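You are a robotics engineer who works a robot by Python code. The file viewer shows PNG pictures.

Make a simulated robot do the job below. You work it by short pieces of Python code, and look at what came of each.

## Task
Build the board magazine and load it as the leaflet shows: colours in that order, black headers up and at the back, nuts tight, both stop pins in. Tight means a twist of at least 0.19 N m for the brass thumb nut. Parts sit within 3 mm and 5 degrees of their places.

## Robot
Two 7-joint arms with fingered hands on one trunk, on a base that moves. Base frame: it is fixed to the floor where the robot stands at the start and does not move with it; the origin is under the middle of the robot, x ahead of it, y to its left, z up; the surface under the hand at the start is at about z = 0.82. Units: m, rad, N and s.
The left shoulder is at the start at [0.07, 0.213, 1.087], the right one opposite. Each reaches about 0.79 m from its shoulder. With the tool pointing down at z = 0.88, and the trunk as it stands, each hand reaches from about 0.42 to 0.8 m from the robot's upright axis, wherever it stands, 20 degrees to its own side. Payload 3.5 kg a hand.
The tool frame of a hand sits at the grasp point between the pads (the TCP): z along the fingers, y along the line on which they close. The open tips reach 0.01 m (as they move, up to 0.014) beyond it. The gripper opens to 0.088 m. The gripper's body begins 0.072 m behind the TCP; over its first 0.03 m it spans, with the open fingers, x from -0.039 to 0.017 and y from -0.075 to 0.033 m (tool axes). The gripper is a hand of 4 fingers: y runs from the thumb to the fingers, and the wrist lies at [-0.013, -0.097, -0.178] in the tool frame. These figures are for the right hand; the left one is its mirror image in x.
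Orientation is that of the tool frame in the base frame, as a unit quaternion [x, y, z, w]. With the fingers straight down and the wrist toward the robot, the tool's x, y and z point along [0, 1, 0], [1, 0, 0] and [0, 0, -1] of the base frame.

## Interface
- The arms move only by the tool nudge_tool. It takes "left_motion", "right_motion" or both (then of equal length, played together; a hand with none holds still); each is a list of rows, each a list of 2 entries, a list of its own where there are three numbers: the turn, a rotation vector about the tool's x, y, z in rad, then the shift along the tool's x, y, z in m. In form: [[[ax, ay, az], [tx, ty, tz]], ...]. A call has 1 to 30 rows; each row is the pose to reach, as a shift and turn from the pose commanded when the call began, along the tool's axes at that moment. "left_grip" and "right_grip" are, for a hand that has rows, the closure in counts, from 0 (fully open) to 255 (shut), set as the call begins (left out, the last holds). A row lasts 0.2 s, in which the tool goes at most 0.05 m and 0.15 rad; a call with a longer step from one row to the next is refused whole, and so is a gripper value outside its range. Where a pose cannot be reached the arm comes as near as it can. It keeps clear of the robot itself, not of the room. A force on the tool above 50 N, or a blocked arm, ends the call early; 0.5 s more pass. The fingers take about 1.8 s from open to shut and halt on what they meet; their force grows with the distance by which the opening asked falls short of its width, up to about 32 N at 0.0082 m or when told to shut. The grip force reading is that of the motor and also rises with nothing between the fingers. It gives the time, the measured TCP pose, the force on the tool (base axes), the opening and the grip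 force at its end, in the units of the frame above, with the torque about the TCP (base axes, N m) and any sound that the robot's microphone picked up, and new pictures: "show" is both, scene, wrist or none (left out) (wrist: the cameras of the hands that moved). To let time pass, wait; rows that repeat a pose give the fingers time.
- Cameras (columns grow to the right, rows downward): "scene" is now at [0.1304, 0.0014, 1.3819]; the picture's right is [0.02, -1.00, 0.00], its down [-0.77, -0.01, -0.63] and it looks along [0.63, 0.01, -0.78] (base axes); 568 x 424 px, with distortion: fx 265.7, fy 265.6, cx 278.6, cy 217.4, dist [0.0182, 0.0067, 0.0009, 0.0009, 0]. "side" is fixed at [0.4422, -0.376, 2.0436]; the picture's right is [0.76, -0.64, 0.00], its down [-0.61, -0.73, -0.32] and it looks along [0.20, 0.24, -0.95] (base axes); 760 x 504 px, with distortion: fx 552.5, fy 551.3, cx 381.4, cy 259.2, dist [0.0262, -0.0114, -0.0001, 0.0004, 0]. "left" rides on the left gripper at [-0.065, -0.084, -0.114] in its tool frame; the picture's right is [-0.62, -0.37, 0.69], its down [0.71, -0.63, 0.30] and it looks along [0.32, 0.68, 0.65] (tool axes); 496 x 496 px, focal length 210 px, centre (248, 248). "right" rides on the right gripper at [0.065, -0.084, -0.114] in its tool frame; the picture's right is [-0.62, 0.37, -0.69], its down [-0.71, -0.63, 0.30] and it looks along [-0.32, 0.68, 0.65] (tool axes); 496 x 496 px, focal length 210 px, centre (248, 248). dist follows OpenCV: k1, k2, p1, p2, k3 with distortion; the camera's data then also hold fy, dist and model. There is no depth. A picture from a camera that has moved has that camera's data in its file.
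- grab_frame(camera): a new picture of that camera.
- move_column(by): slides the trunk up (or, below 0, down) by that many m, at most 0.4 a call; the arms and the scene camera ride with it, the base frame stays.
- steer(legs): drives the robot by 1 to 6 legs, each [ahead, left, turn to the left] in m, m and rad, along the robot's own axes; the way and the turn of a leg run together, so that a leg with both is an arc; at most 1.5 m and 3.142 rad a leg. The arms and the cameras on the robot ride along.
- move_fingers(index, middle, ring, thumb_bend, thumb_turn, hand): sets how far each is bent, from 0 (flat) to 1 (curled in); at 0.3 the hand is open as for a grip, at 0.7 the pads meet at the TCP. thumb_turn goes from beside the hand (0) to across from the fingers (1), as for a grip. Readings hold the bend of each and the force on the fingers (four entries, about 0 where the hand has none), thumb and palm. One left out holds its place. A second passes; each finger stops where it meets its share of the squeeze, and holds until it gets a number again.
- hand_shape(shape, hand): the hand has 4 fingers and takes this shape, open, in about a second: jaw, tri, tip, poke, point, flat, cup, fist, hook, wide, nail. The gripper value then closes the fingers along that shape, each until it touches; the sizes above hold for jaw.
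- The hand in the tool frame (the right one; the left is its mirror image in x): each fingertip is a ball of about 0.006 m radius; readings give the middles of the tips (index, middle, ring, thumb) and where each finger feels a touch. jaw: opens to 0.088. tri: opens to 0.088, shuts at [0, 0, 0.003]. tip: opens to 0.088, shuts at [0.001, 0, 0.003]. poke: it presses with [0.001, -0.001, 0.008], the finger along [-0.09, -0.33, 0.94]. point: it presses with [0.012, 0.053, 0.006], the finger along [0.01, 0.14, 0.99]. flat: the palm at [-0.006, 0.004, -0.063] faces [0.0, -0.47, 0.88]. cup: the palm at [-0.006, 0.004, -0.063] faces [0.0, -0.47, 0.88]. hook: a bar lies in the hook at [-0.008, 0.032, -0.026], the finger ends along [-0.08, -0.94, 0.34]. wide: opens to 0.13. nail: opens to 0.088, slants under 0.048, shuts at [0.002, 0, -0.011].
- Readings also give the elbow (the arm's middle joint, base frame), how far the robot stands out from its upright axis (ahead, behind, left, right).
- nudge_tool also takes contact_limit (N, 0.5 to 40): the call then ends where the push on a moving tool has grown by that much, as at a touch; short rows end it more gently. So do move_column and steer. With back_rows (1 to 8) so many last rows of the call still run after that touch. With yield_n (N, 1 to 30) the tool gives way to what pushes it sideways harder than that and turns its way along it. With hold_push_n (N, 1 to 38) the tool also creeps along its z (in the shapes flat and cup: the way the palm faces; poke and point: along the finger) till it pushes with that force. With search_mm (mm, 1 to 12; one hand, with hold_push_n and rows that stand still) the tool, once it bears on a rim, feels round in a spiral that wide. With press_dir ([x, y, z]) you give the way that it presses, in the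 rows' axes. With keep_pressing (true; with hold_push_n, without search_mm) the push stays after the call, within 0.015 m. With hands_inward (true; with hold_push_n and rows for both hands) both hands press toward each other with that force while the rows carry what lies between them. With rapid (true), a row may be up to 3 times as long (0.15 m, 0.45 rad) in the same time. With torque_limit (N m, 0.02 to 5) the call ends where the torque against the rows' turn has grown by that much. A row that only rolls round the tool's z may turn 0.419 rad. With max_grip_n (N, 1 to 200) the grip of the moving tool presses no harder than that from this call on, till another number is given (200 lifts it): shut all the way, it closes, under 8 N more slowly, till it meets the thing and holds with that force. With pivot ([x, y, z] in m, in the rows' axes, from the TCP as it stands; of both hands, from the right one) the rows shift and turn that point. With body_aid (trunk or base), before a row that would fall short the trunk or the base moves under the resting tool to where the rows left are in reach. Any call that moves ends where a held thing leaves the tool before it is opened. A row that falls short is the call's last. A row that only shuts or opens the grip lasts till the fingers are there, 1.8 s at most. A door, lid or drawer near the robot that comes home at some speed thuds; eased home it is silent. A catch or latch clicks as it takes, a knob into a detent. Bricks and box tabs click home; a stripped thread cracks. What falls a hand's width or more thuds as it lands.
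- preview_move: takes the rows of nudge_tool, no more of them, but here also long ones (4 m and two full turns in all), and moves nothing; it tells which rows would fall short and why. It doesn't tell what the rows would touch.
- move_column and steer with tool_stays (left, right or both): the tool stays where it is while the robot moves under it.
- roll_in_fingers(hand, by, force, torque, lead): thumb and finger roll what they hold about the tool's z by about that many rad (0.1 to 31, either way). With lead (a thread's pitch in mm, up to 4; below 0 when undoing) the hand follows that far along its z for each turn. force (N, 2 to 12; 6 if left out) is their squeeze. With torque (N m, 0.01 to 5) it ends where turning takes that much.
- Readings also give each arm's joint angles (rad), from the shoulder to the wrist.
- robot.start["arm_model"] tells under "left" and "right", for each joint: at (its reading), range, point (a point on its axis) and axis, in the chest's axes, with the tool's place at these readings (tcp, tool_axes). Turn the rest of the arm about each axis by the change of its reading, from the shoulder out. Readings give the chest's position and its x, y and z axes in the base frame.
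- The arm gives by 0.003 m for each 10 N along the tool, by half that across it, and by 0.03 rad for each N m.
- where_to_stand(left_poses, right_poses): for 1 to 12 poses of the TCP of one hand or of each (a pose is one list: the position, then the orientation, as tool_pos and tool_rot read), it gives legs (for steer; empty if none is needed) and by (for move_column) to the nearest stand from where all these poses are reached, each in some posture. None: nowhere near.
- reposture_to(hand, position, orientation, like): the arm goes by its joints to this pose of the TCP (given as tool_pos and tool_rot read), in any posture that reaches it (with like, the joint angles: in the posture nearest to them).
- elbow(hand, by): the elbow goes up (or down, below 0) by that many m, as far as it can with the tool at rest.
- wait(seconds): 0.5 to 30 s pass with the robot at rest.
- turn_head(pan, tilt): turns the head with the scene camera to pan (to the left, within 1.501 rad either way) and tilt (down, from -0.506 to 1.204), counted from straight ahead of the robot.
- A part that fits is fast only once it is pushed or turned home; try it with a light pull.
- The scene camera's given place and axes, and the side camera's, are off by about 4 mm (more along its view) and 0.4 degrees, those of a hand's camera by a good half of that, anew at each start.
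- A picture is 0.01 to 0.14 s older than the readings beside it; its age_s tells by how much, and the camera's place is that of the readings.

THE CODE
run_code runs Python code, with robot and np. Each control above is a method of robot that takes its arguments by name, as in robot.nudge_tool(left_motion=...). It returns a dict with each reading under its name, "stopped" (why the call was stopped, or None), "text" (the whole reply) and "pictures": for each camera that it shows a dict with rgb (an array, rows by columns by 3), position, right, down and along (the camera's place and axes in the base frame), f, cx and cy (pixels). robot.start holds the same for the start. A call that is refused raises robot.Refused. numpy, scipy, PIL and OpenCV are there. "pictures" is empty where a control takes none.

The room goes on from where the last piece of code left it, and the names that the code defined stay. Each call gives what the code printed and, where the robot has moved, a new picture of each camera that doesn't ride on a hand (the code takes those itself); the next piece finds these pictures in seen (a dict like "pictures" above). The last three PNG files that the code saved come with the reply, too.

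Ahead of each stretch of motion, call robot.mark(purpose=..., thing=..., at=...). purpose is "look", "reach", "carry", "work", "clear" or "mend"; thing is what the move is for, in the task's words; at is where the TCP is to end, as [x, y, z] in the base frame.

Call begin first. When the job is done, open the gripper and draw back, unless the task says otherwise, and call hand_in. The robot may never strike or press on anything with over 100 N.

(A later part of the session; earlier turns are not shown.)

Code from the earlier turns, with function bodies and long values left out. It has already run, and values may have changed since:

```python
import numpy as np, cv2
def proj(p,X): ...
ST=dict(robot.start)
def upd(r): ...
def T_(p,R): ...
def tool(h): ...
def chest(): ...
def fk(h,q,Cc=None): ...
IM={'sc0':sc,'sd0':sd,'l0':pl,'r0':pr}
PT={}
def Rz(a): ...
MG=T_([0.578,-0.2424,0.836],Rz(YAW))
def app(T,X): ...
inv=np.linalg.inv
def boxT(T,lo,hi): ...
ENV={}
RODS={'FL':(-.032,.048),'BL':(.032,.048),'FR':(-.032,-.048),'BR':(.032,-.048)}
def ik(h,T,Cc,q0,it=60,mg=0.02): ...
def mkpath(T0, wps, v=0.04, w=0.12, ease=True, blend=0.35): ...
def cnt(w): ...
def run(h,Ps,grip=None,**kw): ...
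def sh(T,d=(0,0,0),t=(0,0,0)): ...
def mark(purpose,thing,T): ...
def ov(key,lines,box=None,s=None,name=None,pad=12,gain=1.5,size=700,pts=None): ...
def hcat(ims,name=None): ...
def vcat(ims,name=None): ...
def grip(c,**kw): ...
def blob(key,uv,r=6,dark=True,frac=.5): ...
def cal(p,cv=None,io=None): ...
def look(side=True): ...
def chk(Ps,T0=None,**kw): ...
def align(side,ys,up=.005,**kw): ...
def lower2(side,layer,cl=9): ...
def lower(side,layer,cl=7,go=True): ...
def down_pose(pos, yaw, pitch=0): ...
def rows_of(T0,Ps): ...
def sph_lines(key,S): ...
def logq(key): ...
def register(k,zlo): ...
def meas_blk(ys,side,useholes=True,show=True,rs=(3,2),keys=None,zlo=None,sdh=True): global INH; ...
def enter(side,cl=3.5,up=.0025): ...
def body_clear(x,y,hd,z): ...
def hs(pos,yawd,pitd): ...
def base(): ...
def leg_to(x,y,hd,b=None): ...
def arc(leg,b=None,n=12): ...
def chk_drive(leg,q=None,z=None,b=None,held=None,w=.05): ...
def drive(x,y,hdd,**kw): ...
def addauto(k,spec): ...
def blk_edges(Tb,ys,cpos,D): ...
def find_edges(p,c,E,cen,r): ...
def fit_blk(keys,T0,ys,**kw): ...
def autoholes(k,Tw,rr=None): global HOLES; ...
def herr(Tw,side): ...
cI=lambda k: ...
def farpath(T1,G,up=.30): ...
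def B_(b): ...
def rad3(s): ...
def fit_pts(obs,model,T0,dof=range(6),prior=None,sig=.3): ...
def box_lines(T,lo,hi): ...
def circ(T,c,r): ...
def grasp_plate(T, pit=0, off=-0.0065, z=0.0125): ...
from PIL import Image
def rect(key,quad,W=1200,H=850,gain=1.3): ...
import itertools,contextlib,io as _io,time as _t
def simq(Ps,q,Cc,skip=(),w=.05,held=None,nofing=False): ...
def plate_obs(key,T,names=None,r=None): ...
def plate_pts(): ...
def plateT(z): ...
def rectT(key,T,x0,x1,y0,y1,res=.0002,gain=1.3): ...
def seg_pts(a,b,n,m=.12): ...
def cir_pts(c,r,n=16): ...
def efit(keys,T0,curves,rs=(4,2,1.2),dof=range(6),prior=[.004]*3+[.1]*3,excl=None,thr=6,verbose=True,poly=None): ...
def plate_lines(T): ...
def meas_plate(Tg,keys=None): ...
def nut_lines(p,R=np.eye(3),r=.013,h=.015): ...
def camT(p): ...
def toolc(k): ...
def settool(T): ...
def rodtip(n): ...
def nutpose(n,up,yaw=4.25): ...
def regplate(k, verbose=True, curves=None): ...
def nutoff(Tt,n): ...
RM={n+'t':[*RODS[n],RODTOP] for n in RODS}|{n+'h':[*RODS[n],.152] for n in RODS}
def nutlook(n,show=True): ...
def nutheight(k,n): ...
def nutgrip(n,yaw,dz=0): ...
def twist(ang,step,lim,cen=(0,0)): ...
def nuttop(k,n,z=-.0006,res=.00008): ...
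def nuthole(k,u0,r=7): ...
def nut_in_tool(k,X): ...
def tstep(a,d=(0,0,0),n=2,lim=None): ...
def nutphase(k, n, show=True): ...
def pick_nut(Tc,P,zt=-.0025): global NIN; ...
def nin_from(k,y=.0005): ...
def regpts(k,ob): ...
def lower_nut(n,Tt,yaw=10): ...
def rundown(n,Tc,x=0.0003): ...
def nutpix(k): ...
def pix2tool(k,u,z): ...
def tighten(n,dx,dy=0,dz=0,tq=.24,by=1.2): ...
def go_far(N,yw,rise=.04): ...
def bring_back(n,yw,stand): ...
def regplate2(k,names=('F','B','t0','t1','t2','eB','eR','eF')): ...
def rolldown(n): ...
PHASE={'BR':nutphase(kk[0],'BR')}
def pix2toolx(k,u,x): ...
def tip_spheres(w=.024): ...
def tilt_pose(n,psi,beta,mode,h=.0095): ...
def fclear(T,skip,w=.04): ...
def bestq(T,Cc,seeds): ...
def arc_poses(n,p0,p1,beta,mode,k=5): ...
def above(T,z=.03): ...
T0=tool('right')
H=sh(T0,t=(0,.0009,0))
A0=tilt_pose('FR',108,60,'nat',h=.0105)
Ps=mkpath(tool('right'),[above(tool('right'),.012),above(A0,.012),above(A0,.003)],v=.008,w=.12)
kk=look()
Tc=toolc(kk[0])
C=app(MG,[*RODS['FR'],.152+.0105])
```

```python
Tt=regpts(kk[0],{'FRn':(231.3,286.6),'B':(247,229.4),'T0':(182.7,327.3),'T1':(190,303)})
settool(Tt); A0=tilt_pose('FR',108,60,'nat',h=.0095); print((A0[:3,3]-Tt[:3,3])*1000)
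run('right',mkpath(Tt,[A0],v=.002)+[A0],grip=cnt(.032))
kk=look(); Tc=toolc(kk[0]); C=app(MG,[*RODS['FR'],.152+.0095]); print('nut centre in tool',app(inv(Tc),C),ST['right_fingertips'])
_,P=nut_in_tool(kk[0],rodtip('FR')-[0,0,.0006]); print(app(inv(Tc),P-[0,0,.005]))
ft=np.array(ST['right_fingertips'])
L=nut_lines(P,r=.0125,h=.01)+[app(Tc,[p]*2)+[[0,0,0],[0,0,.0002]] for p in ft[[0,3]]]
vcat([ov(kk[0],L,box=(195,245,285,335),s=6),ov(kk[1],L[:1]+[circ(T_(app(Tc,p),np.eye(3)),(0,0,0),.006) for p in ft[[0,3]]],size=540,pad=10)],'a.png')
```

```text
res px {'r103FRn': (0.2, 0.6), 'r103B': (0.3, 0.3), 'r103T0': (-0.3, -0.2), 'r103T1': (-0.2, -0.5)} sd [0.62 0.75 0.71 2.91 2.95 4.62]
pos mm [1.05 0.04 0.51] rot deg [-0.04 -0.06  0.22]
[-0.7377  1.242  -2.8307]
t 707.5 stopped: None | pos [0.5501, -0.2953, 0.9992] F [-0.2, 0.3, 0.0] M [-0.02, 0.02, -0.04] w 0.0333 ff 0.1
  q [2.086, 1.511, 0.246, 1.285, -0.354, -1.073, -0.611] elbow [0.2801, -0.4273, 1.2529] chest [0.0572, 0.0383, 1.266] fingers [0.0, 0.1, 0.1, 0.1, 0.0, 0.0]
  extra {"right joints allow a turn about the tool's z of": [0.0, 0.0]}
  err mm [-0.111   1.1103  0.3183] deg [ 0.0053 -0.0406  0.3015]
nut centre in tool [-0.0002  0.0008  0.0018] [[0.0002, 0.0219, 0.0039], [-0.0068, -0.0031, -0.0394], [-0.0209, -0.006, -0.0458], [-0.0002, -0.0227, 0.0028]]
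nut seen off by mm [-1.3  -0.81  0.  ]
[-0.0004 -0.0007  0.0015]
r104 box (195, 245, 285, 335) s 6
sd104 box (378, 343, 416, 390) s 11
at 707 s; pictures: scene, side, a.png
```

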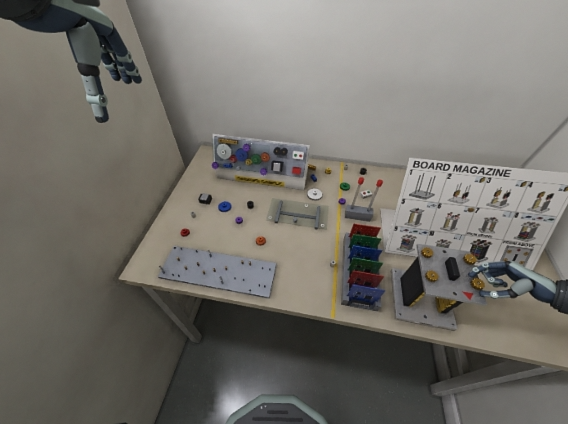

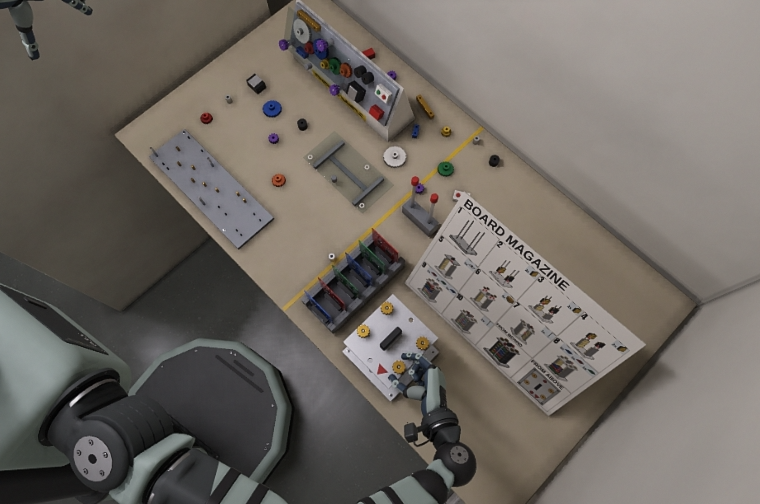

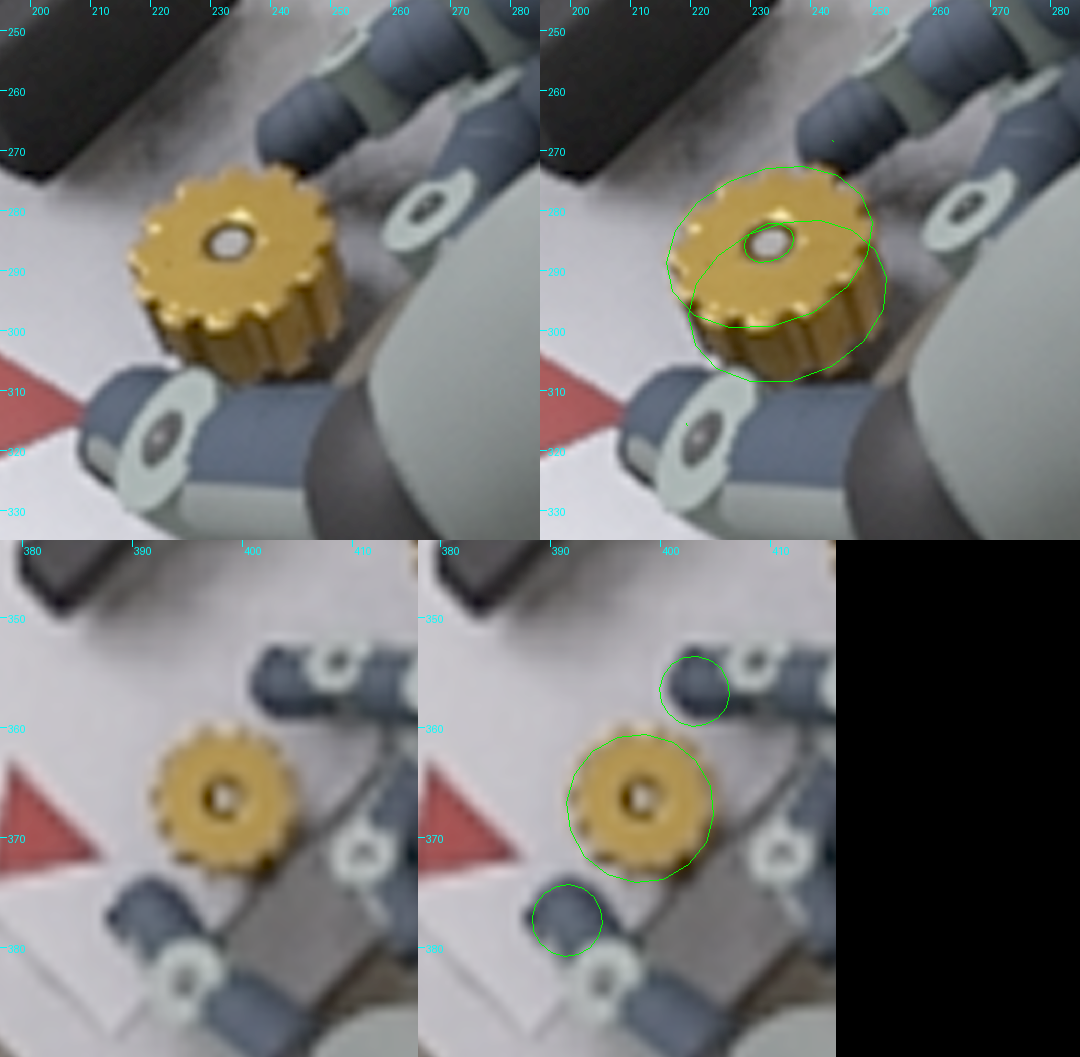

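```python
def rotz_about(T,C,deg): return T_(C,np.eye(3))@T_([0,0,0],Rz(np.radians(deg)))@T_(-np.array(C),np.eye(3))@T
def axis_torque(r,cin):
    R=tool('right')[:3,:3]; return float(r['right_wrist_torque'][2]+np.cross(-R@cin,r['right_wrist_force'])[2])
def turn(deg,cin,n=None,lim=None):
    T0=tool('right'); C=app(T0,cin); n=n or max(2,int(abs(deg)/2.5)); Ps=[rotz_about(T0,C,-deg*i/n) for i in range(1,n+1)]
    kw={} if lim is None else {'torque_limit':lim}
    r=upd(robot.nudge_tool(right_motion=rows_of(T0,Ps),**kw)); R=tool('right')[:3,:3]
    print('t',r['time'],r['stopped'],'psi %.1f'%np.degrees(np.arctan2(R[1,2],R[0,2])),'Taxis %.3f'%axis_torque(r,cin),'M',r['right_wrist_torque'],'F',r['right_wrist_force'],'ff',r['right_finger forces'][0],r['right_finger forces'][4],'tips',r['right_fingertips'][0],r['right_fingertips'][3]); return r
def watch(n,kk=None):
    kk=kk or look(); Tc=toolc(kk[0]); _,P=nut_in_tool(kk[0],rodtip(n)-[0,0,.0006]); cin=app(inv(Tc),P-[0,0,.005]); print('  nut in tool',cin); 
    return kk,cin
def phase2(k,n):
    # rib phase from the top face's outline on the side away from the camera, away from the fingers
    with contextlib.redirect_stdout(_io.StringIO()): o=nutphase(k,n)
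    return o
mark('work','brass thumb nut',A0)
ph0=phase2(kk[0],'FR'); print(ph0)
r=grip(255); print(r['right_fingertips'])
kk,cin=watch('FR'); print(phase2(kk[0],'FR'))
ims=[nuttop(kk[0],'FR',res=.0001)]
for i in range(2):
    r=turn(6,cin); kk,cin=watch('FR'); print(phase2(kk[0],'FR')); ims.append(nuttop(kk[0],'FR',res=.0001))
    if r['stopped'] or axis_torque(r,cin)>.24: break
hcat(ims,'a.png')
```

```text
(np.float64(148.612778217448), 12, np.float64(8.545622822657561))
t 709.1 stopped: None | pos [0.5501, -0.2951, 0.9992] F [0.0, 0.5, -0.5] M [0.02, -0.03, 0.01] w 0.0165 ff 32.2
  q [2.086, 1.511, 0.244, 1.286, -0.354, -1.073, -0.611] elbow [0.2801, -0.4273, 1.2529] chest [0.0573, 0.0384, 1.266] fingers [29.0, 0.0, 0.0, 0.0, 28.9, 0.0]
  extra {'left_mean force': [-0.21, -0.06, -0.15], 'right_mean force': [0.06, 0.06, 0.14], 'right_touch': [[-0.0003, 0.0119, 0.0032], None, None, [0.0001, -0.0118, 0.0018]], "right joints allow a turn about the tool's z of": [0.0, 0.0]}
[[-0.0005, 0.0146, 0.0028], [-0.0062, -0.0027, -0.0459], [-0.0212, -0.0066, -0.0508], [0.0001, -0.0151, 0.0022]]
nut seen off by mm [-1.32 -0.88  0.  ]
  nut in tool [-0.0005 -0.0009  0.0013]
(np.float64(96.54900693738765), 12, np.float64(10.52491625490102))
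t 710.2 None psi 102.6 Taxis 0.079 M [0.01, 0.06, 0.08] F [-1.4, -0.2, 1.5] ff 30.0 30.9 tips [-0.001, 0.0153, 0.003] [-0.0014, -0.0144, 0.0025]
nut seen off by mm [-0.92  0.43  0.  ]
  nut in tool [-0.0011 -0.0001  0.0014]
(np.float64(122.63601912713322), 12, np.float64(8.103307045739594))
t 710.9 None psi 96.7 Taxis 0.109 M [-0.04, 0.07, 0.11] F [-2.0, 0.3, 0.7] ff 29.6 31.7 tips [-0.001, 0.0153, 0.003] [-0.0014, -0.0144, 0.0025]
nut seen off by mm [ 0.81 -0.    0.  ]
  nut in tool [-0.0017  0.0006  0.002 ]
(np.float64(140.96285248741202), 12, np.float64(3.1608431836682134))
at 711 s; pictures: scene, side, a.png
```

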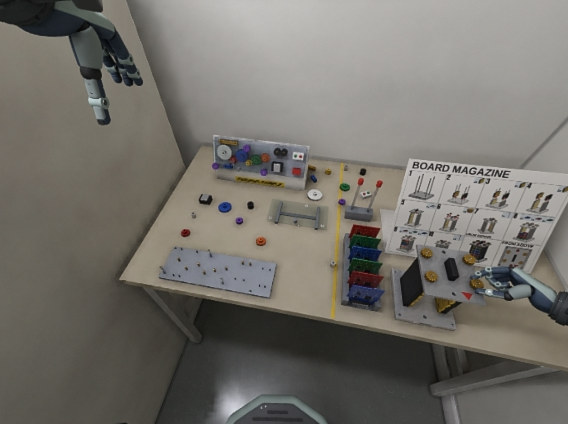

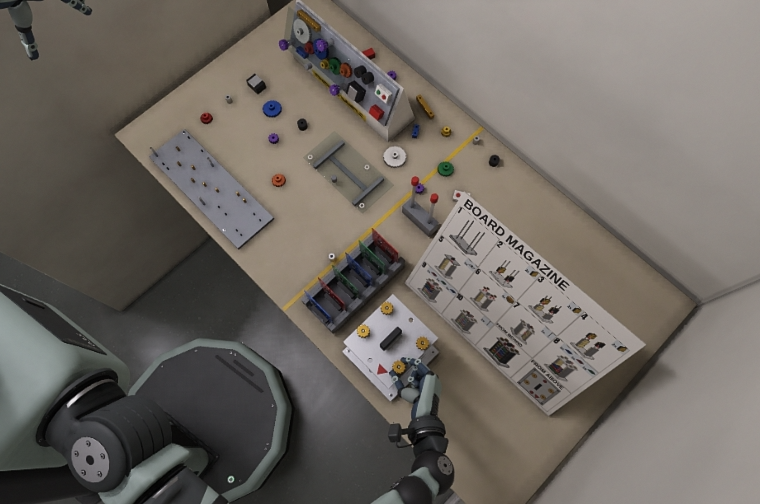

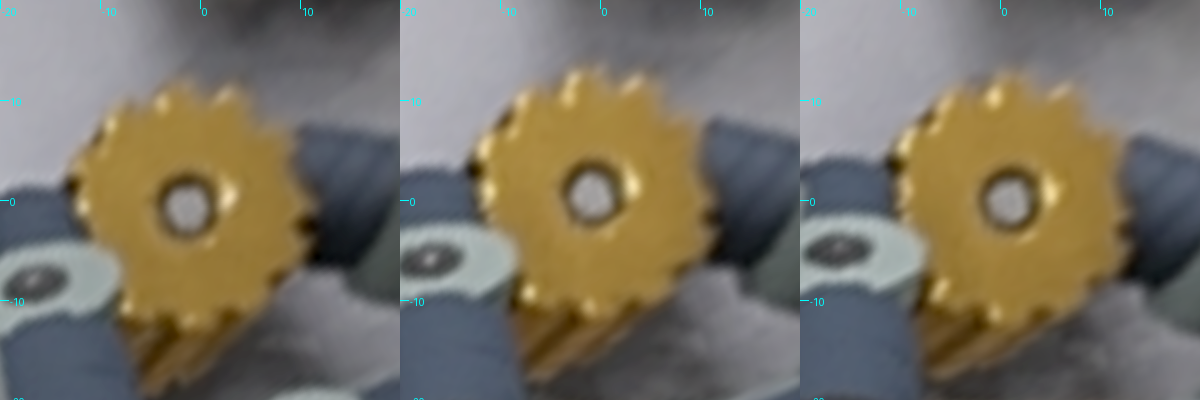

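```python
ims=[]
for d in(12,8):
    r=turn(d,cin,lim=.16); kk,cin=watch('FR'); print(phase2(kk[0],'FR')); ims.append(nuttop(kk[0],'FR',res=.0001))
    if r['stopped'] or axis_torque(r,cin)>.26: break
hcat(ims,'a.png')
```

```text
t 712.2 None psi 84.4 Taxis 0.149 M [0.02, 0.04, 0.15] F [-1.9, -0.7, 1.3] ff 29.5 31.7 tips [-0.001, 0.0153, 0.003] [-0.0014, -0.0144, 0.0025]
nut seen off by mm [ 0.54 -0.63  0.  ]
  nut in tool [-0.0014  0.0003  0.0015]
(np.float64(146.50218236584766), 12, np.float64(21.99557895660775))
t 713.1 None psi 76.7 Taxis 0.160 M [0.01, 0.06, 0.16] F [-1.0, -0.2, 0.2] ff 30.4 30.7 tips [-0.001, 0.0153, 0.003] [-0.0009, -0.0138, 0.0017]
nut seen off by mm [-0.36 -0.2   0.  ]
  nut in tool [-0.0018  0.0007  0.0019]
(np.float64(137.96370900913644), 12, np.float64(16.913877327595912))
at 713 s; pictures: scene, side, a.png
```

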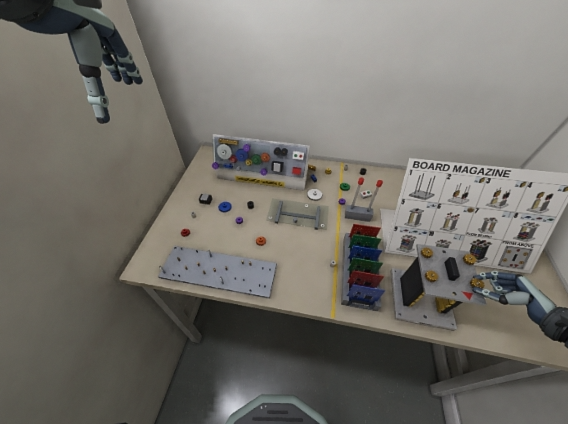

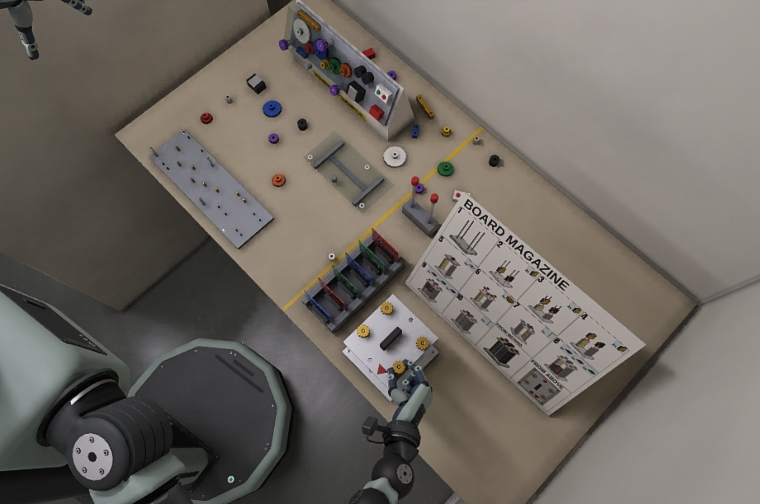

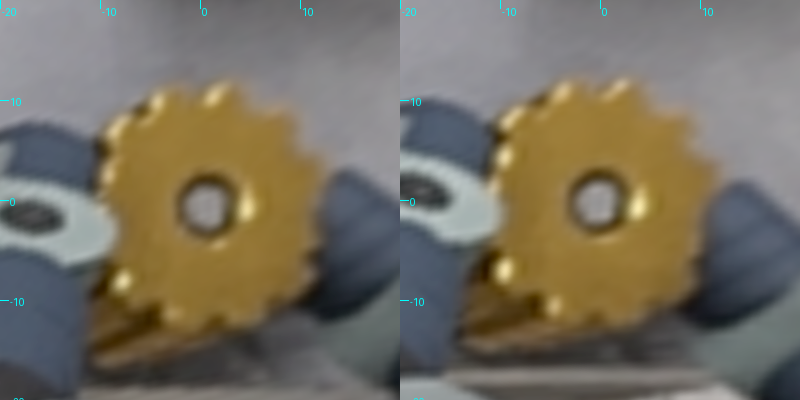

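```python
T0=tool('right'); chk([rotz_about(T0,app(T0,cin),-d) for d in(10,20,30,36)],skip=('plate','nutFR','rodFR','stackR'),nofing=True)
ims=[]
for d in(17,12):
    r=turn(d,cin,lim=.16); kk,cin=watch('FR'); print(phase2(kk[0],'FR')); ims.append(nuttop(kk[0],'FR',res=.0001))
    if r['stopped'] or axis_torque(r,cin)>.27: break
hcat(ims,'a.png')
```

```text
12 rows; ik err 0.0000; margin 0.28; q [ 2.12  2.28  0.59  2.2  -0.02  0.44 -0.83] elbow [ 0.092 -0.413  1.15 ] 
   [(0.069, 'handle', 'hand', 11), (0.069, 'nutBR', 'hand', 0), (0.081, 'rodBR', 'hand', 0), (0.093, 'nutFL', 'hand', 11), (0.103, 'stackL', 'hand', 11)]
t 714.6 None psi 59.7 Taxis 0.056 M [-0.05, -0.07, 0.06] F [0.8, 4.0, -0.5] ff 25.9 26.7 tips [0.0003, 0.0148, 0.003] [0.0025, -0.014, 0.0025]
nut seen off by mm [ 0.08 -0.29  0.  ]
  nut in tool [-0.0036  0.001  -0.0006]
(np.float64(138.11179201540392), 12, np.float64(5.459097885327441))
t 716.1 stopped in row 4 (right hand): the held thing left the tool; the commanded pose is now the measured one psi 47.8 Taxis -0.078 M [-0.02, -0.05, -0.05] F [11.5, 0.1, 1.9] ff 19.3 0.0 tips [0.0026, 0.0004, 0.0005] [0.0102, 0.0126, -0.009]
nut seen off by mm [ 0.01 -0.42  0.  ]
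  nut in tool [-0.0087 -0.0089 -0.0006]
(np.float64(68.9132061240459), 14, np.float64(12.097368332730833))
at 716 s; pictures: scene, side, a.png
```

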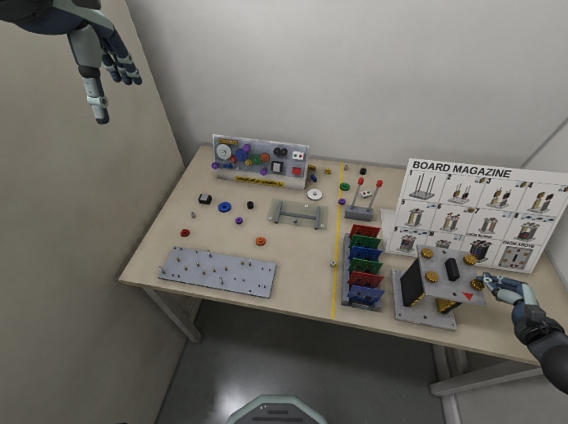

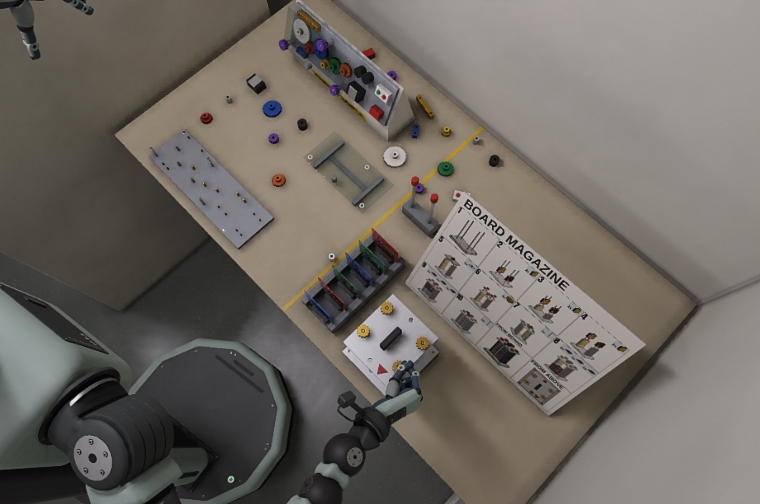

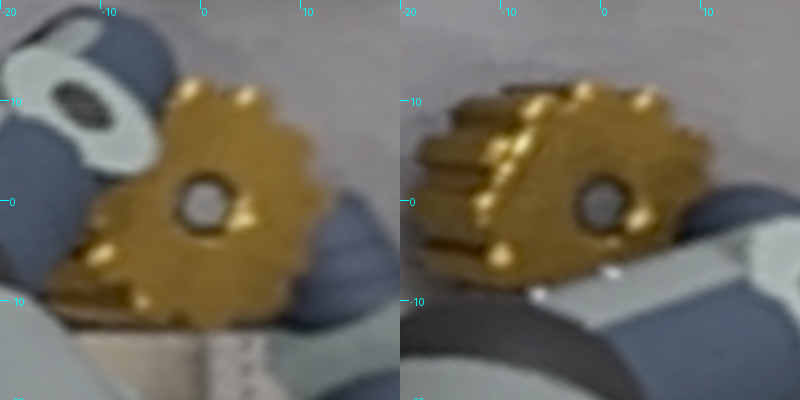

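```python
settool(toolc(kk[0])); T0=tool('right')
mark('mend','brass thumb nut',tilt_pose('FR',110,66,'nat'))
run('right',[sh(T0,(.003,0,0)),sh(T0,(.006,0,.004)),sh(T0,(.006,0,.012)),sh(T0,(.005,0,.02))])
A0=tilt_pose('FR',110,66,'nat',h=.0095)
Ps=mkpath(tool('right'),[above(tilt_pose('FR',90,64,'nat'),.022),above(A0,.014),above(A0,.001)],v=.008,w=.12)
chk(Ps,w=.042,skip=('plate','nutFR','rodFR','stackR'),nofing=True); print(min(fclear(T,('nutFR',),.042) for T in Ps),[fclear(tilt_pose('FR',p,66,'nat'),('nutFR',),.024) for p in(110,95,80)])
run('right',Ps+[Ps[-1]],grip=cnt(.036))
kk=look(); Tc=toolc(kk[0]); print(phase2(kk[0],'FR'))
Image.fromarray(IM[kk[0]]['rgb']).resize((992,992),Image.BICUBIC).save('b.png')
L=[circ(T_(rodtip(n)-[0,0,.0006],np.eye(3)),(0,0,0),.003) for n in RODS]+plate_lines(plateT(.144))
ov(kk[0],L,box=(130,200,290,360),s=5,name='a.png')
```

```text
t 718.5 stopped: None | pos [0.5611, -0.2954, 1.0214] F [0.3, -1.2, -0.7] M [0.03, -0.02, 0.02] w 0.0 ff 32.1
  q [2.061, 2.218, 0.744, 2.142, 0.117, 0.265, -0.738] elbow [0.1023, -0.4214, 1.1732] chest [0.0554, 0.0392, 1.268] fingers [0.0, 0.0, 0.0, 0.0, 0.1, 0.0]
  extra {"right joints allow a turn about the tool's z of": [3.665, -2.618]}
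  err mm [-3.2801  1.8824 -3.6463] deg [-0.073   0.4633  0.3997]
36 rows; ik err 0.0171; margin 0.00; q [ 2.96  1.7  -0.26  1.23  0.43 -1.19 -1.1 ] elbow [ 0.261 -0.43   1.219] 
   [(0.042, 'nutBR', 'hand', 35), (0.054, 'rodBR', 'hand', 34), (0.075, 'handle', 'hand', 0), (0.105, 'nutFL', 'hand', 0), (0.116, 'rodFL', 'hand', 0), (0.129, 'stackL', 'hand', 10)]
(0.01, 'nutBR') [(0.01, 'plate'), (0.014, 'plate'), (0.012, 'plate')]
t 722.6 stopped: None | pos [0.55, -0.2959, 0.9992] F [0.2, 0.0, 0.3] M [0.01, -0.02, -0.01] w 0.0323 ff 0.1
  q [1.094, 1.431, 1.126, 1.096, -0.752, -1.178, -0.26] elbow [0.2921, -0.4189, 1.225] chest [0.0587, 0.0383, 1.2667] fingers [0.1, 0.1, 0.0, 0.0, 0.0, 0.0]
  extra {"right joints allow a turn about the tool's z of": [0.0, 0.0]}
  err mm [-0.3141  0.5904 -0.4672] deg [-0.3636 -0.073  -0.1045]
(np.float64(142.9926980653709), 12, np.float64(7.1263371909526425))
r112 box (130, 200, 290, 360) s 5
at 723 s; pictures: scene, side, b.png, a.png
```

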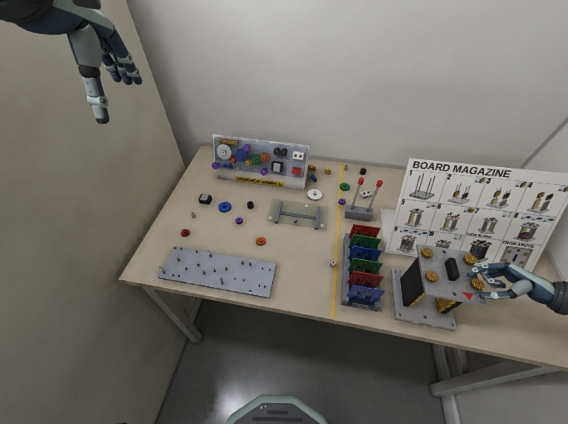

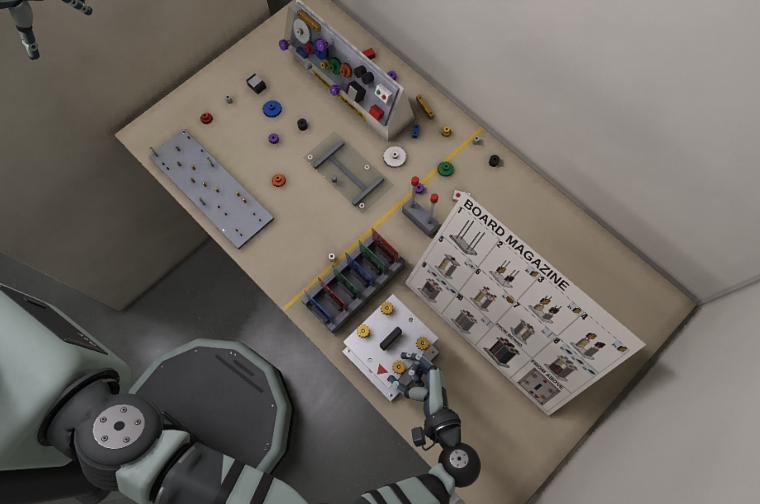

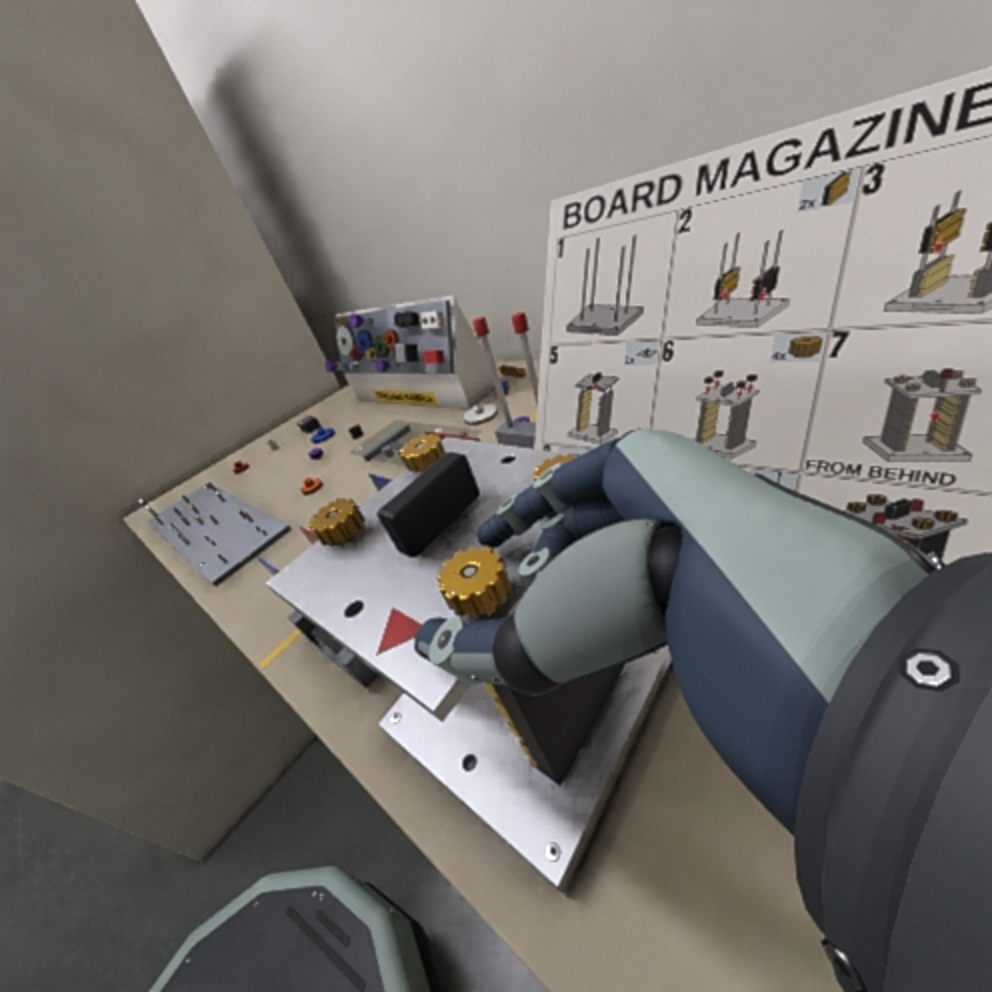

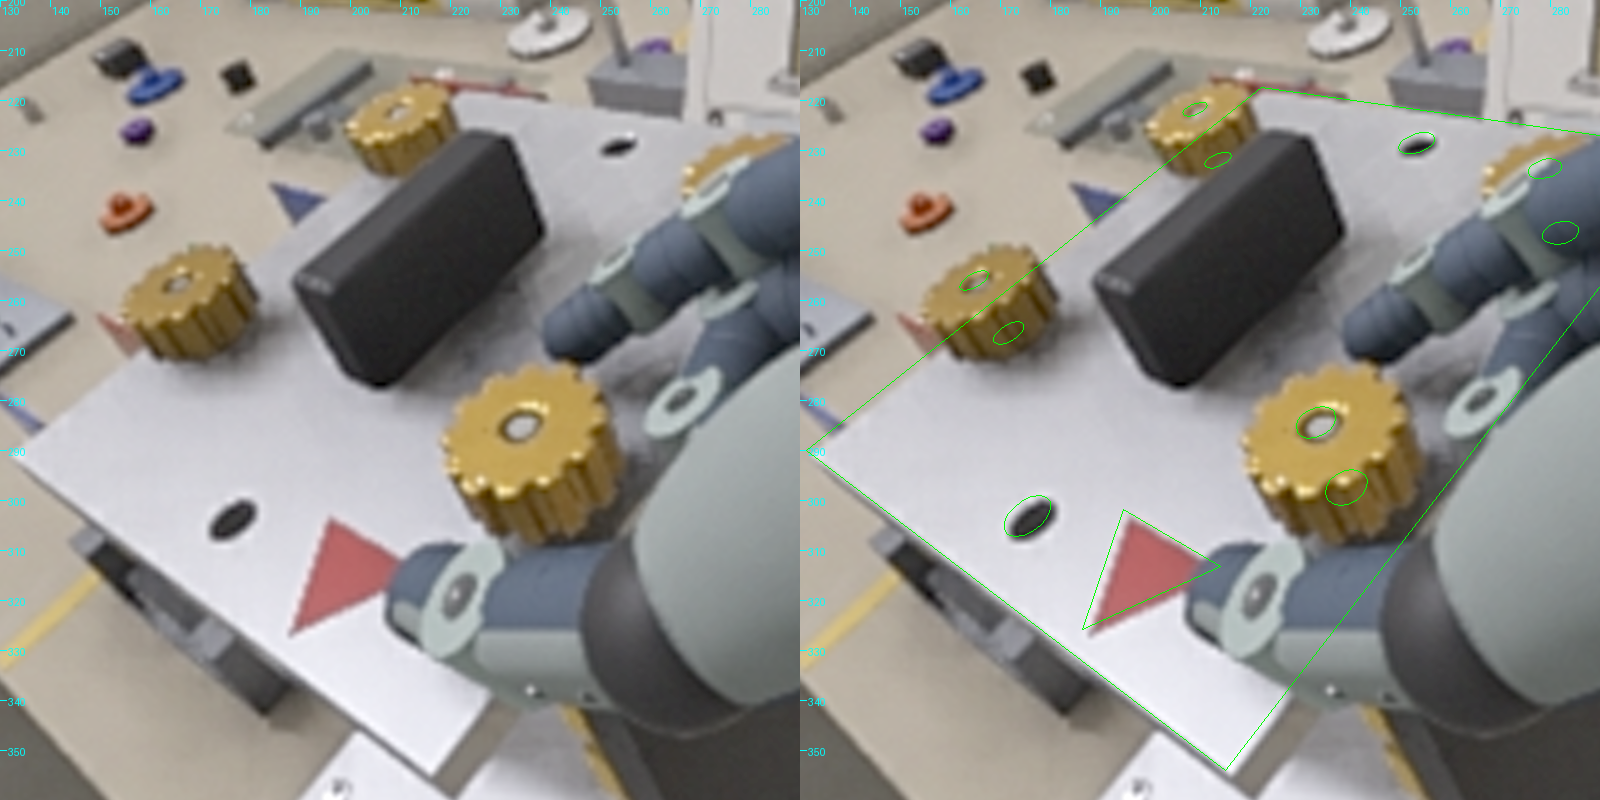

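```python
RM['bF']=[-.0605,0,0]
for n in('sFL','sFR','sBR','sBL'): RM[n]=list(app(inv(MG),PT[n]))
def autoreg(k,names,verbose=True):
    c=cal(IM[k]); ob={}
    for n in names:
        X=app(MG,RM[n]); u=proj(c,X)[0]; s=c['f']/np.linalg.norm(X-c['position'])
        ob[n]=nuthole(k,u,max(3.5,s*.0062)) if n.endswith('n') else blob(k,u,max(3,s*(.009 if n in('F','B','bF') else .004)))
    return regpts(k,ob)
def centring(Tt,n,h=.0095):
    # where the middle of the closed tips lies relative to the nut's axis: forward, left, up (mm)
    m=app(Tt,[-.0003,.0002,.0025])-app(MG,[*RODS[n],.152+h]); f=Tt[:3,2].copy(); f[2]=0; f/=np.linalg.norm(f); l=np.array([-f[1],f[0],0])
    o=np.array([m@f,m@l,m[2]]); print('tips: forward,left,up mm',(o*1000).round(2)); return m
Tt=autoreg(kk[0],['F','B','FRn','FLn','BLn','bF','sFR']); centring(Tt,'FR'); centring(Tc,'FR'); centring(tool('right'),'FR')
ft=np.array(ST['right_fingertips'])
ov(kk[1],[circ(T_(rodtip('FR'),np.eye(3)),(0,0,0),r) for r in(.003,.012)]+[circ(T_(app(Tt,p),np.eye(3)),(0,0,0),r) for p,r in zip(ft[[0,3]],(.006,.007))],size=600,pad=6,name='a.png')
q=np.array(ST['right_joint angles']); C=app(MG,[*RODS['FR'],.1615])
for d in(5,10,15,20,25):
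    q,e=ik('right',rotz_about(tool('right'),C,-d),chest(),q); print(d,q.round(2),fk('right',q,chest())[1][3].round(3))
```

```text
res px {'r112F': (-0.1, -0.1), 'r112B': (0.2, -0.2), 'r112FRn': (-0.0, 0.0), 'r112FLn': (0.0, 0.0), 'r112BLn': (0.0, 0.1), 'r112bF': (0.0, -0.1), 'r112sFR': (-0.1, 0.1)} sd [0.26 0.36 0.37 1.98 1.79 2.38]
pos mm [ 0.24 -0.21 -1.04] rot deg [ 0.   -0.04  0.09]
tips: forward,left,up mm [1.25 0.25 0.87]
tips: forward,left,up mm [ 0.93  0.13 -0.2 ]
tips: forward,left,up mm [ 0.71 -0.11  0.16]
sd112 box (380, 346, 412, 387) s 14
5 [ 1.27  1.49  0.95  1.22 -0.66 -1.06 -0.34] [ 0.283 -0.427  1.237]
10 [ 1.37  1.57  0.9   1.33 -0.52 -0.96 -0.44] [ 0.265 -0.434  1.244]
15 [ 1.39  1.63  0.91  1.43 -0.45 -0.86 -0.49] [ 0.248 -0.439  1.248]
20 [ 1.39  1.68  0.92  1.51 -0.42 -0.76 -0.51] [ 0.233 -0.443  1.251]
25 [ 1.39  1.73  0.93  1.59 -0.41 -0.65 -0.52] [ 0.22  -0.445  1.253]
at 723 s; pictures: a.png
```

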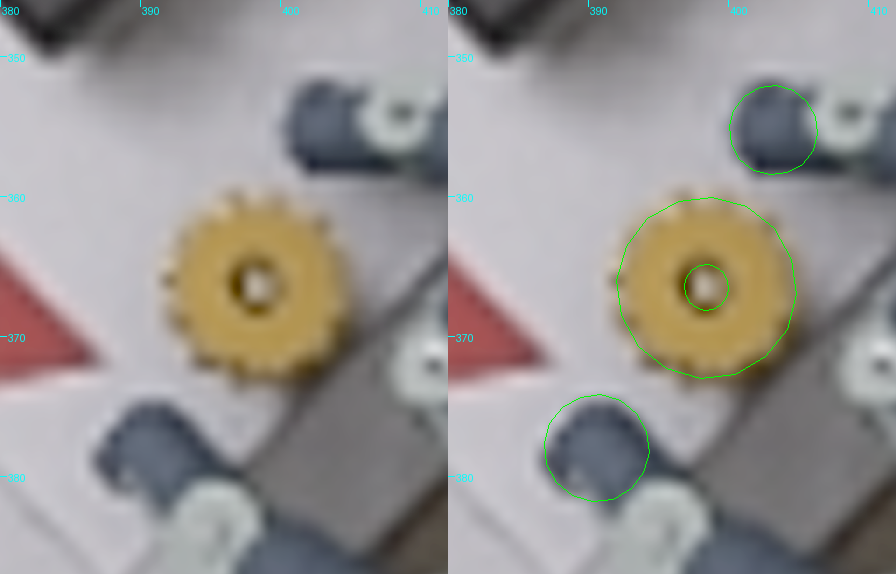

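```python
REGN={'FR':['F','B','FRn','FLn','BLn','bF','sFR']}
def state(n,names=None,quiet=True):
    kk=look()
    with contextlib.redirect_stdout(_io.StringIO()): Tt=autoreg(kk[0],names or REGN[n]); ph=nutphase(kk[0],n)
    m=centring(Tt,n); print('   rib phase %.1f (n=%d)'%(ph[2],ph[1])); return kk,Tt,m
def fwd(T): f=T[:3,2].copy(); f[2]=0; return f/np.linalg.norm(f)
def recentre(Tt,n,e=-.0004,dz=-.0003,**kw):
    m=centring(Tt,n); settool(Tt); Tn=sh(Tt,-m+fwd(Tt)*e+[0,0,dz]); return run('right',[sh(Tt,(Tn[:3,3]-Tt[:3,3])/2),Tn,Tn],**kw)
def turn2(deg,Tt,n,d=(0,0,0),step=1.75):
    C=app(MG,[*RODS[n],.1615]); cin=app(inv(Tt),C); k=max(2,int(round(abs(deg)/step))); Ps=[sh(rotz_about(Tt,C,-deg*i/k),np.array(d)*i/k) for i in range(1,k+1)]
    r=upd(robot.nudge_tool(right_motion=rows_of(Tt,Ps+[Ps[-1]]*2))); R=tool('right')[:3,:3]; F=np.array(r.get('right_mean force',r['right_wrist_force'])); f=fwd(tool('right'))
    Tq=axis_torque(r,cin); print('t',r['time'],r['stopped'],'psi %.1f'%np.degrees(np.arctan2(R[1,2],R[0,2])),'Taxis %.3f'%Tq,'M',r['right_wrist_torque'],'F fwd,left,up',np.round([F@f,F@[-f[1],f[0],0],F[2]],1),'ff',r['right_finger forces'][0],r['right_finger forces'][4],'tips',r['right_fingertips'][0],r['right_fingertips'][3]); return r,Tq,F
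mark('work','brass thumb nut',A0)
recentre(Tt,'FR')
kk,Tt,m=state('FR')
```

```text
tips: forward,left,up mm [1.25 0.25 0.87]
t 723.5 stopped: None | pos [0.552, -0.2984, 0.9994] F [-0.2, -0.5, 0.1] M [-0.02, 0.02, 0.0] w 0.0323 ff 0.1
  q [1.049, 1.422, 1.171, 1.073, -0.766, -1.187, -0.244] elbow [0.2943, -0.4156, 1.2243] chest [0.0585, 0.0382, 1.2667] fingers [0.0, 0.1, 0.0, 0.1, 0.0, 0.1]
  extra {"right joints allow a turn about the tool's z of": [0.0, 0.0]}
  err mm [ 1.7264 -1.4128  0.6656] deg [-0.0482 -0.0179  0.0232]
tips: forward,left,up mm [-0.9  -0.49  0.08]
   rib phase 6.9 (n=12)
at 723 s; pictures: scene, side
```

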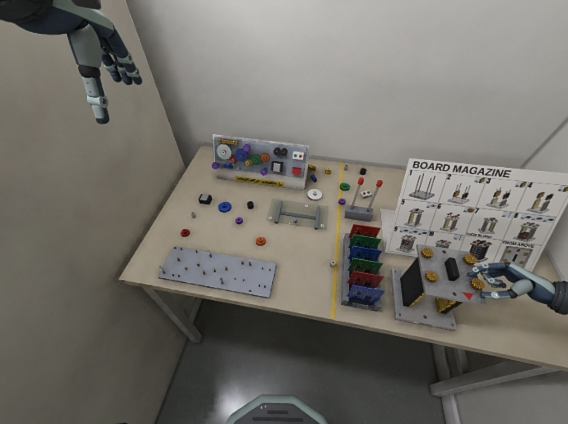

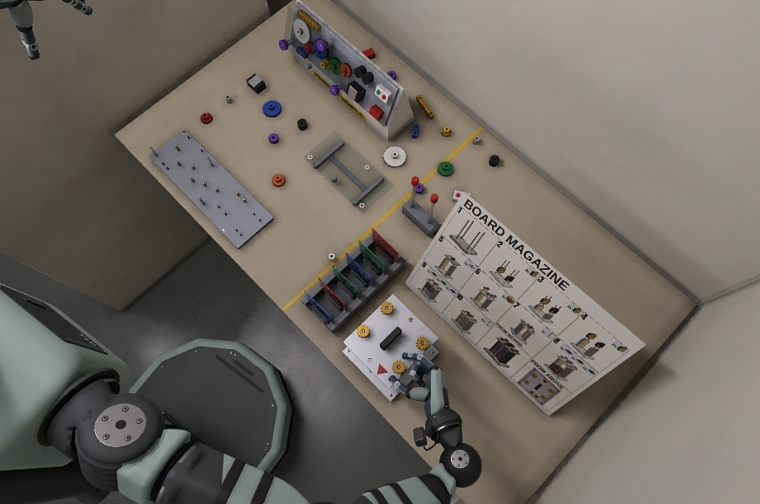

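```python
r=grip(255); print(r['right_fingertips'][0],r['right_fingertips'][3])
kk,Tt,m=state('FR'); ims=[nuttop(kk[0],'FR',res=.0001)]
Tl=0
for d in(8,7):
    r,Tq,F=turn2(d,Tt,'FR'); kk,Tt,m=state('FR'); ims.append(nuttop(kk[0],'FR',res=.0001))
    if r['stopped'] or Tq>.25 or Tq<Tl-.04 or abs(m@fwd(Tt))>.0022: break
    Tl=Tq
hcat(ims,'a.png')
```

```text
t 725.0 stopped: None | pos [0.5515, -0.2981, 0.9993] F [-1.2, 0.7, 0.1] M [0.0, -0.01, -0.05] w 0.0147 ff 31.8
  q [1.051, 1.422, 1.169, 1.075, -0.766, -1.183, -0.246] elbow [0.2943, -0.4156, 1.2243] chest [0.0582, 0.0383, 1.2667] fingers [29.1, 0.0, 0.1, 0.0, 30.2, 0.0]
  extra {'left_mean force': [-0.03, 0.21, 0.03], 'right_mean force': [-0.19, 0.21, 0.19], 'right_touch': [[-0.0002, 0.0131, 0.003], None, None, [0.0006, -0.0127, 0.0025]], "right joints allow a turn about the tool's z of": [0.0, 0.0]}
[-0.0001, 0.0149, 0.0031] [0.0, -0.015, 0.0037]
tips: forward,left,up mm [-0.44 -0.18  0.11]
   rib phase 6.8 (n=12)
t 726.5 None psi 102.5 Taxis 0.086 M [-0.03, 0.05, 0.09] F fwd,left,up [0.7 1.1 0. ] ff 29.8 31.2 tips [0.0, 0.017, 0.0033] [-0.001, -0.0141, 0.0023]
tips: forward,left,up mm [0.05 0.78 0.54]
   rib phase 7.2 (n=12)
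t 727.8 None psi 95.7 Taxis 0.274 M [-0.01, 0.11, 0.28] F fwd,left,up [1.6 2.4 1.1] ff 30.4 32.7 tips [0.0, 0.017, 0.0033] [-0.0016, -0.0131, 0.0021]
tips: forward,left,up mm [0.06 1.12 0.57]
   rib phase 5.5 (n=12)
at 728 s; pictures: scene, side, a.png
```

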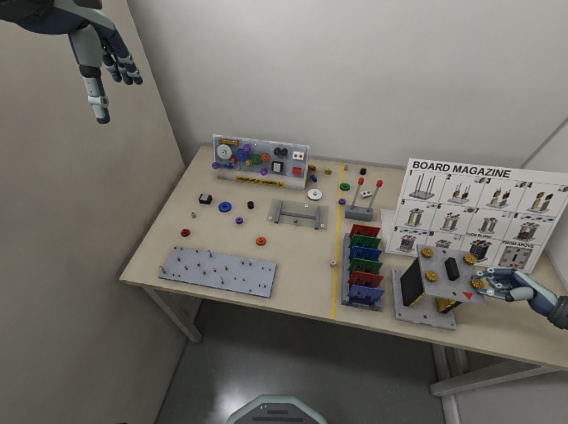

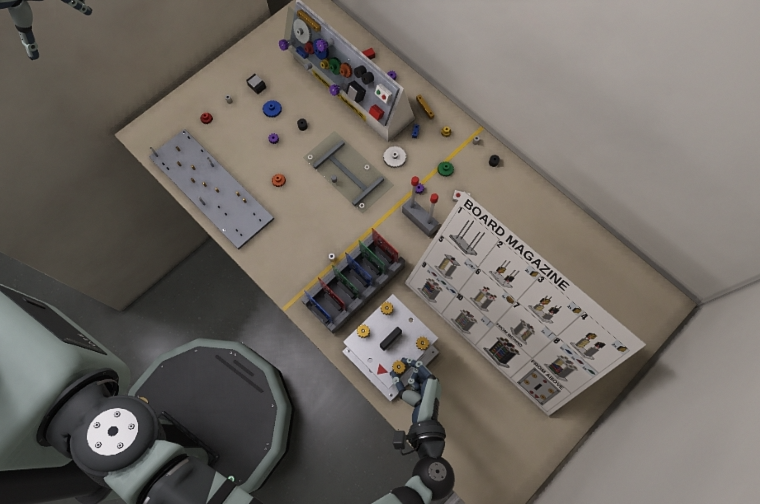

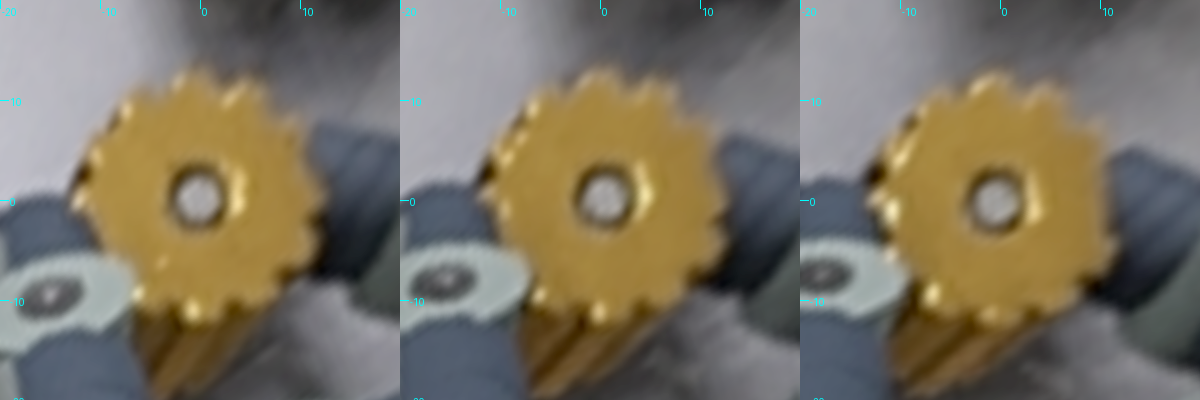

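```python
def confirm(Tt,n,k=2):
    cin=app(inv(Tt),app(MG,[*RODS[n],.1615])); o=[]
    for i in range(k):
        r=upd(robot.wait(seconds=.5)); o.append(axis_torque(r,cin)); print(r['right_wrist_torque'],r['right_wrist_force'],r.get('right_touch'))
    print('T',np.round(o,3)); return o
confirm(Tt,'FR'); kk,Tt,m=state('FR')
```

```text
[-0.03, 0.12, 0.21] [-2.0, 1.3, 1.5] [[-0.0002, 0.0138, 0.0032], None, None, [-0.0015, -0.0107, 0.0018]]
[-0.03, 0.06, 0.28] [-2.9, 1.4, 0.3] [[0.0, 0.0136, 0.0034], None, None, [-0.0014, -0.0101, 0.0016]]
T [0.204 0.272]
tips: forward,left,up mm [-0.2   1.13  0.36]
   rib phase 5.8 (n=12)
at 729 s; pictures: scene, side
```

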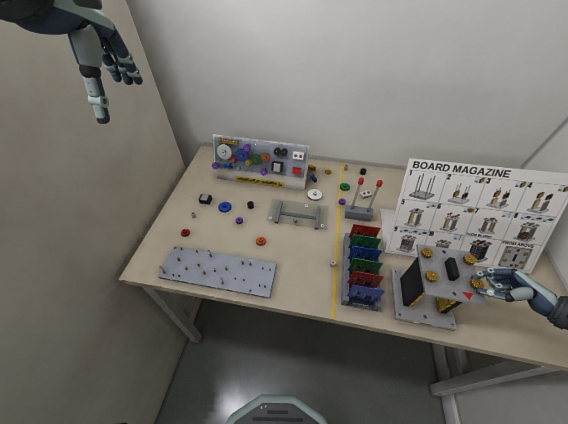

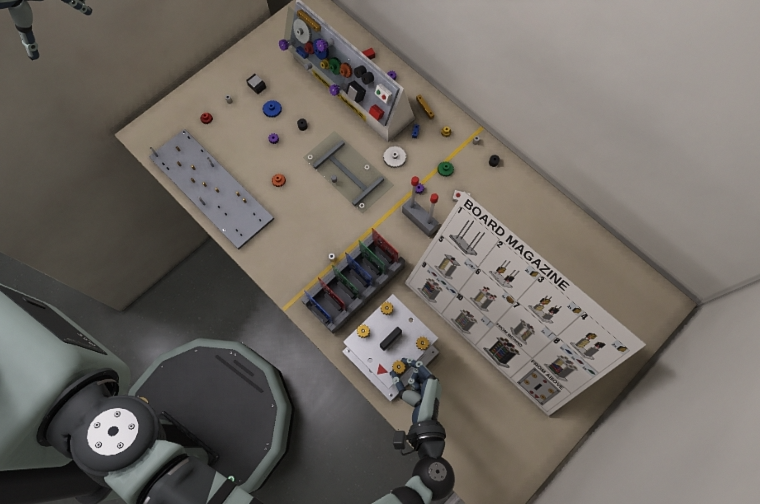

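```python
r,Tq,F=turn2(6,Tt,'FR',d=-fwd(Tt)*.0003); kk,Tt,m=state('FR'); nuttop(kk[0],'FR',res=.0001).save('a.png')
```

```text
t 729.9 None psi 89.7 Taxis 0.292 M [-0.02, 0.08, 0.3] F fwd,left,up [1.6 2.7 0.4] ff 30.3 33.4 tips [0.0, 0.017, 0.0033] [-0.0011, -0.0127, 0.0018]
tips: forward,left,up mm [-0.24  1.1   0.3 ]
   rib phase 1.6 (n=12)
at 730 s; pictures: scene, side, a.png
```

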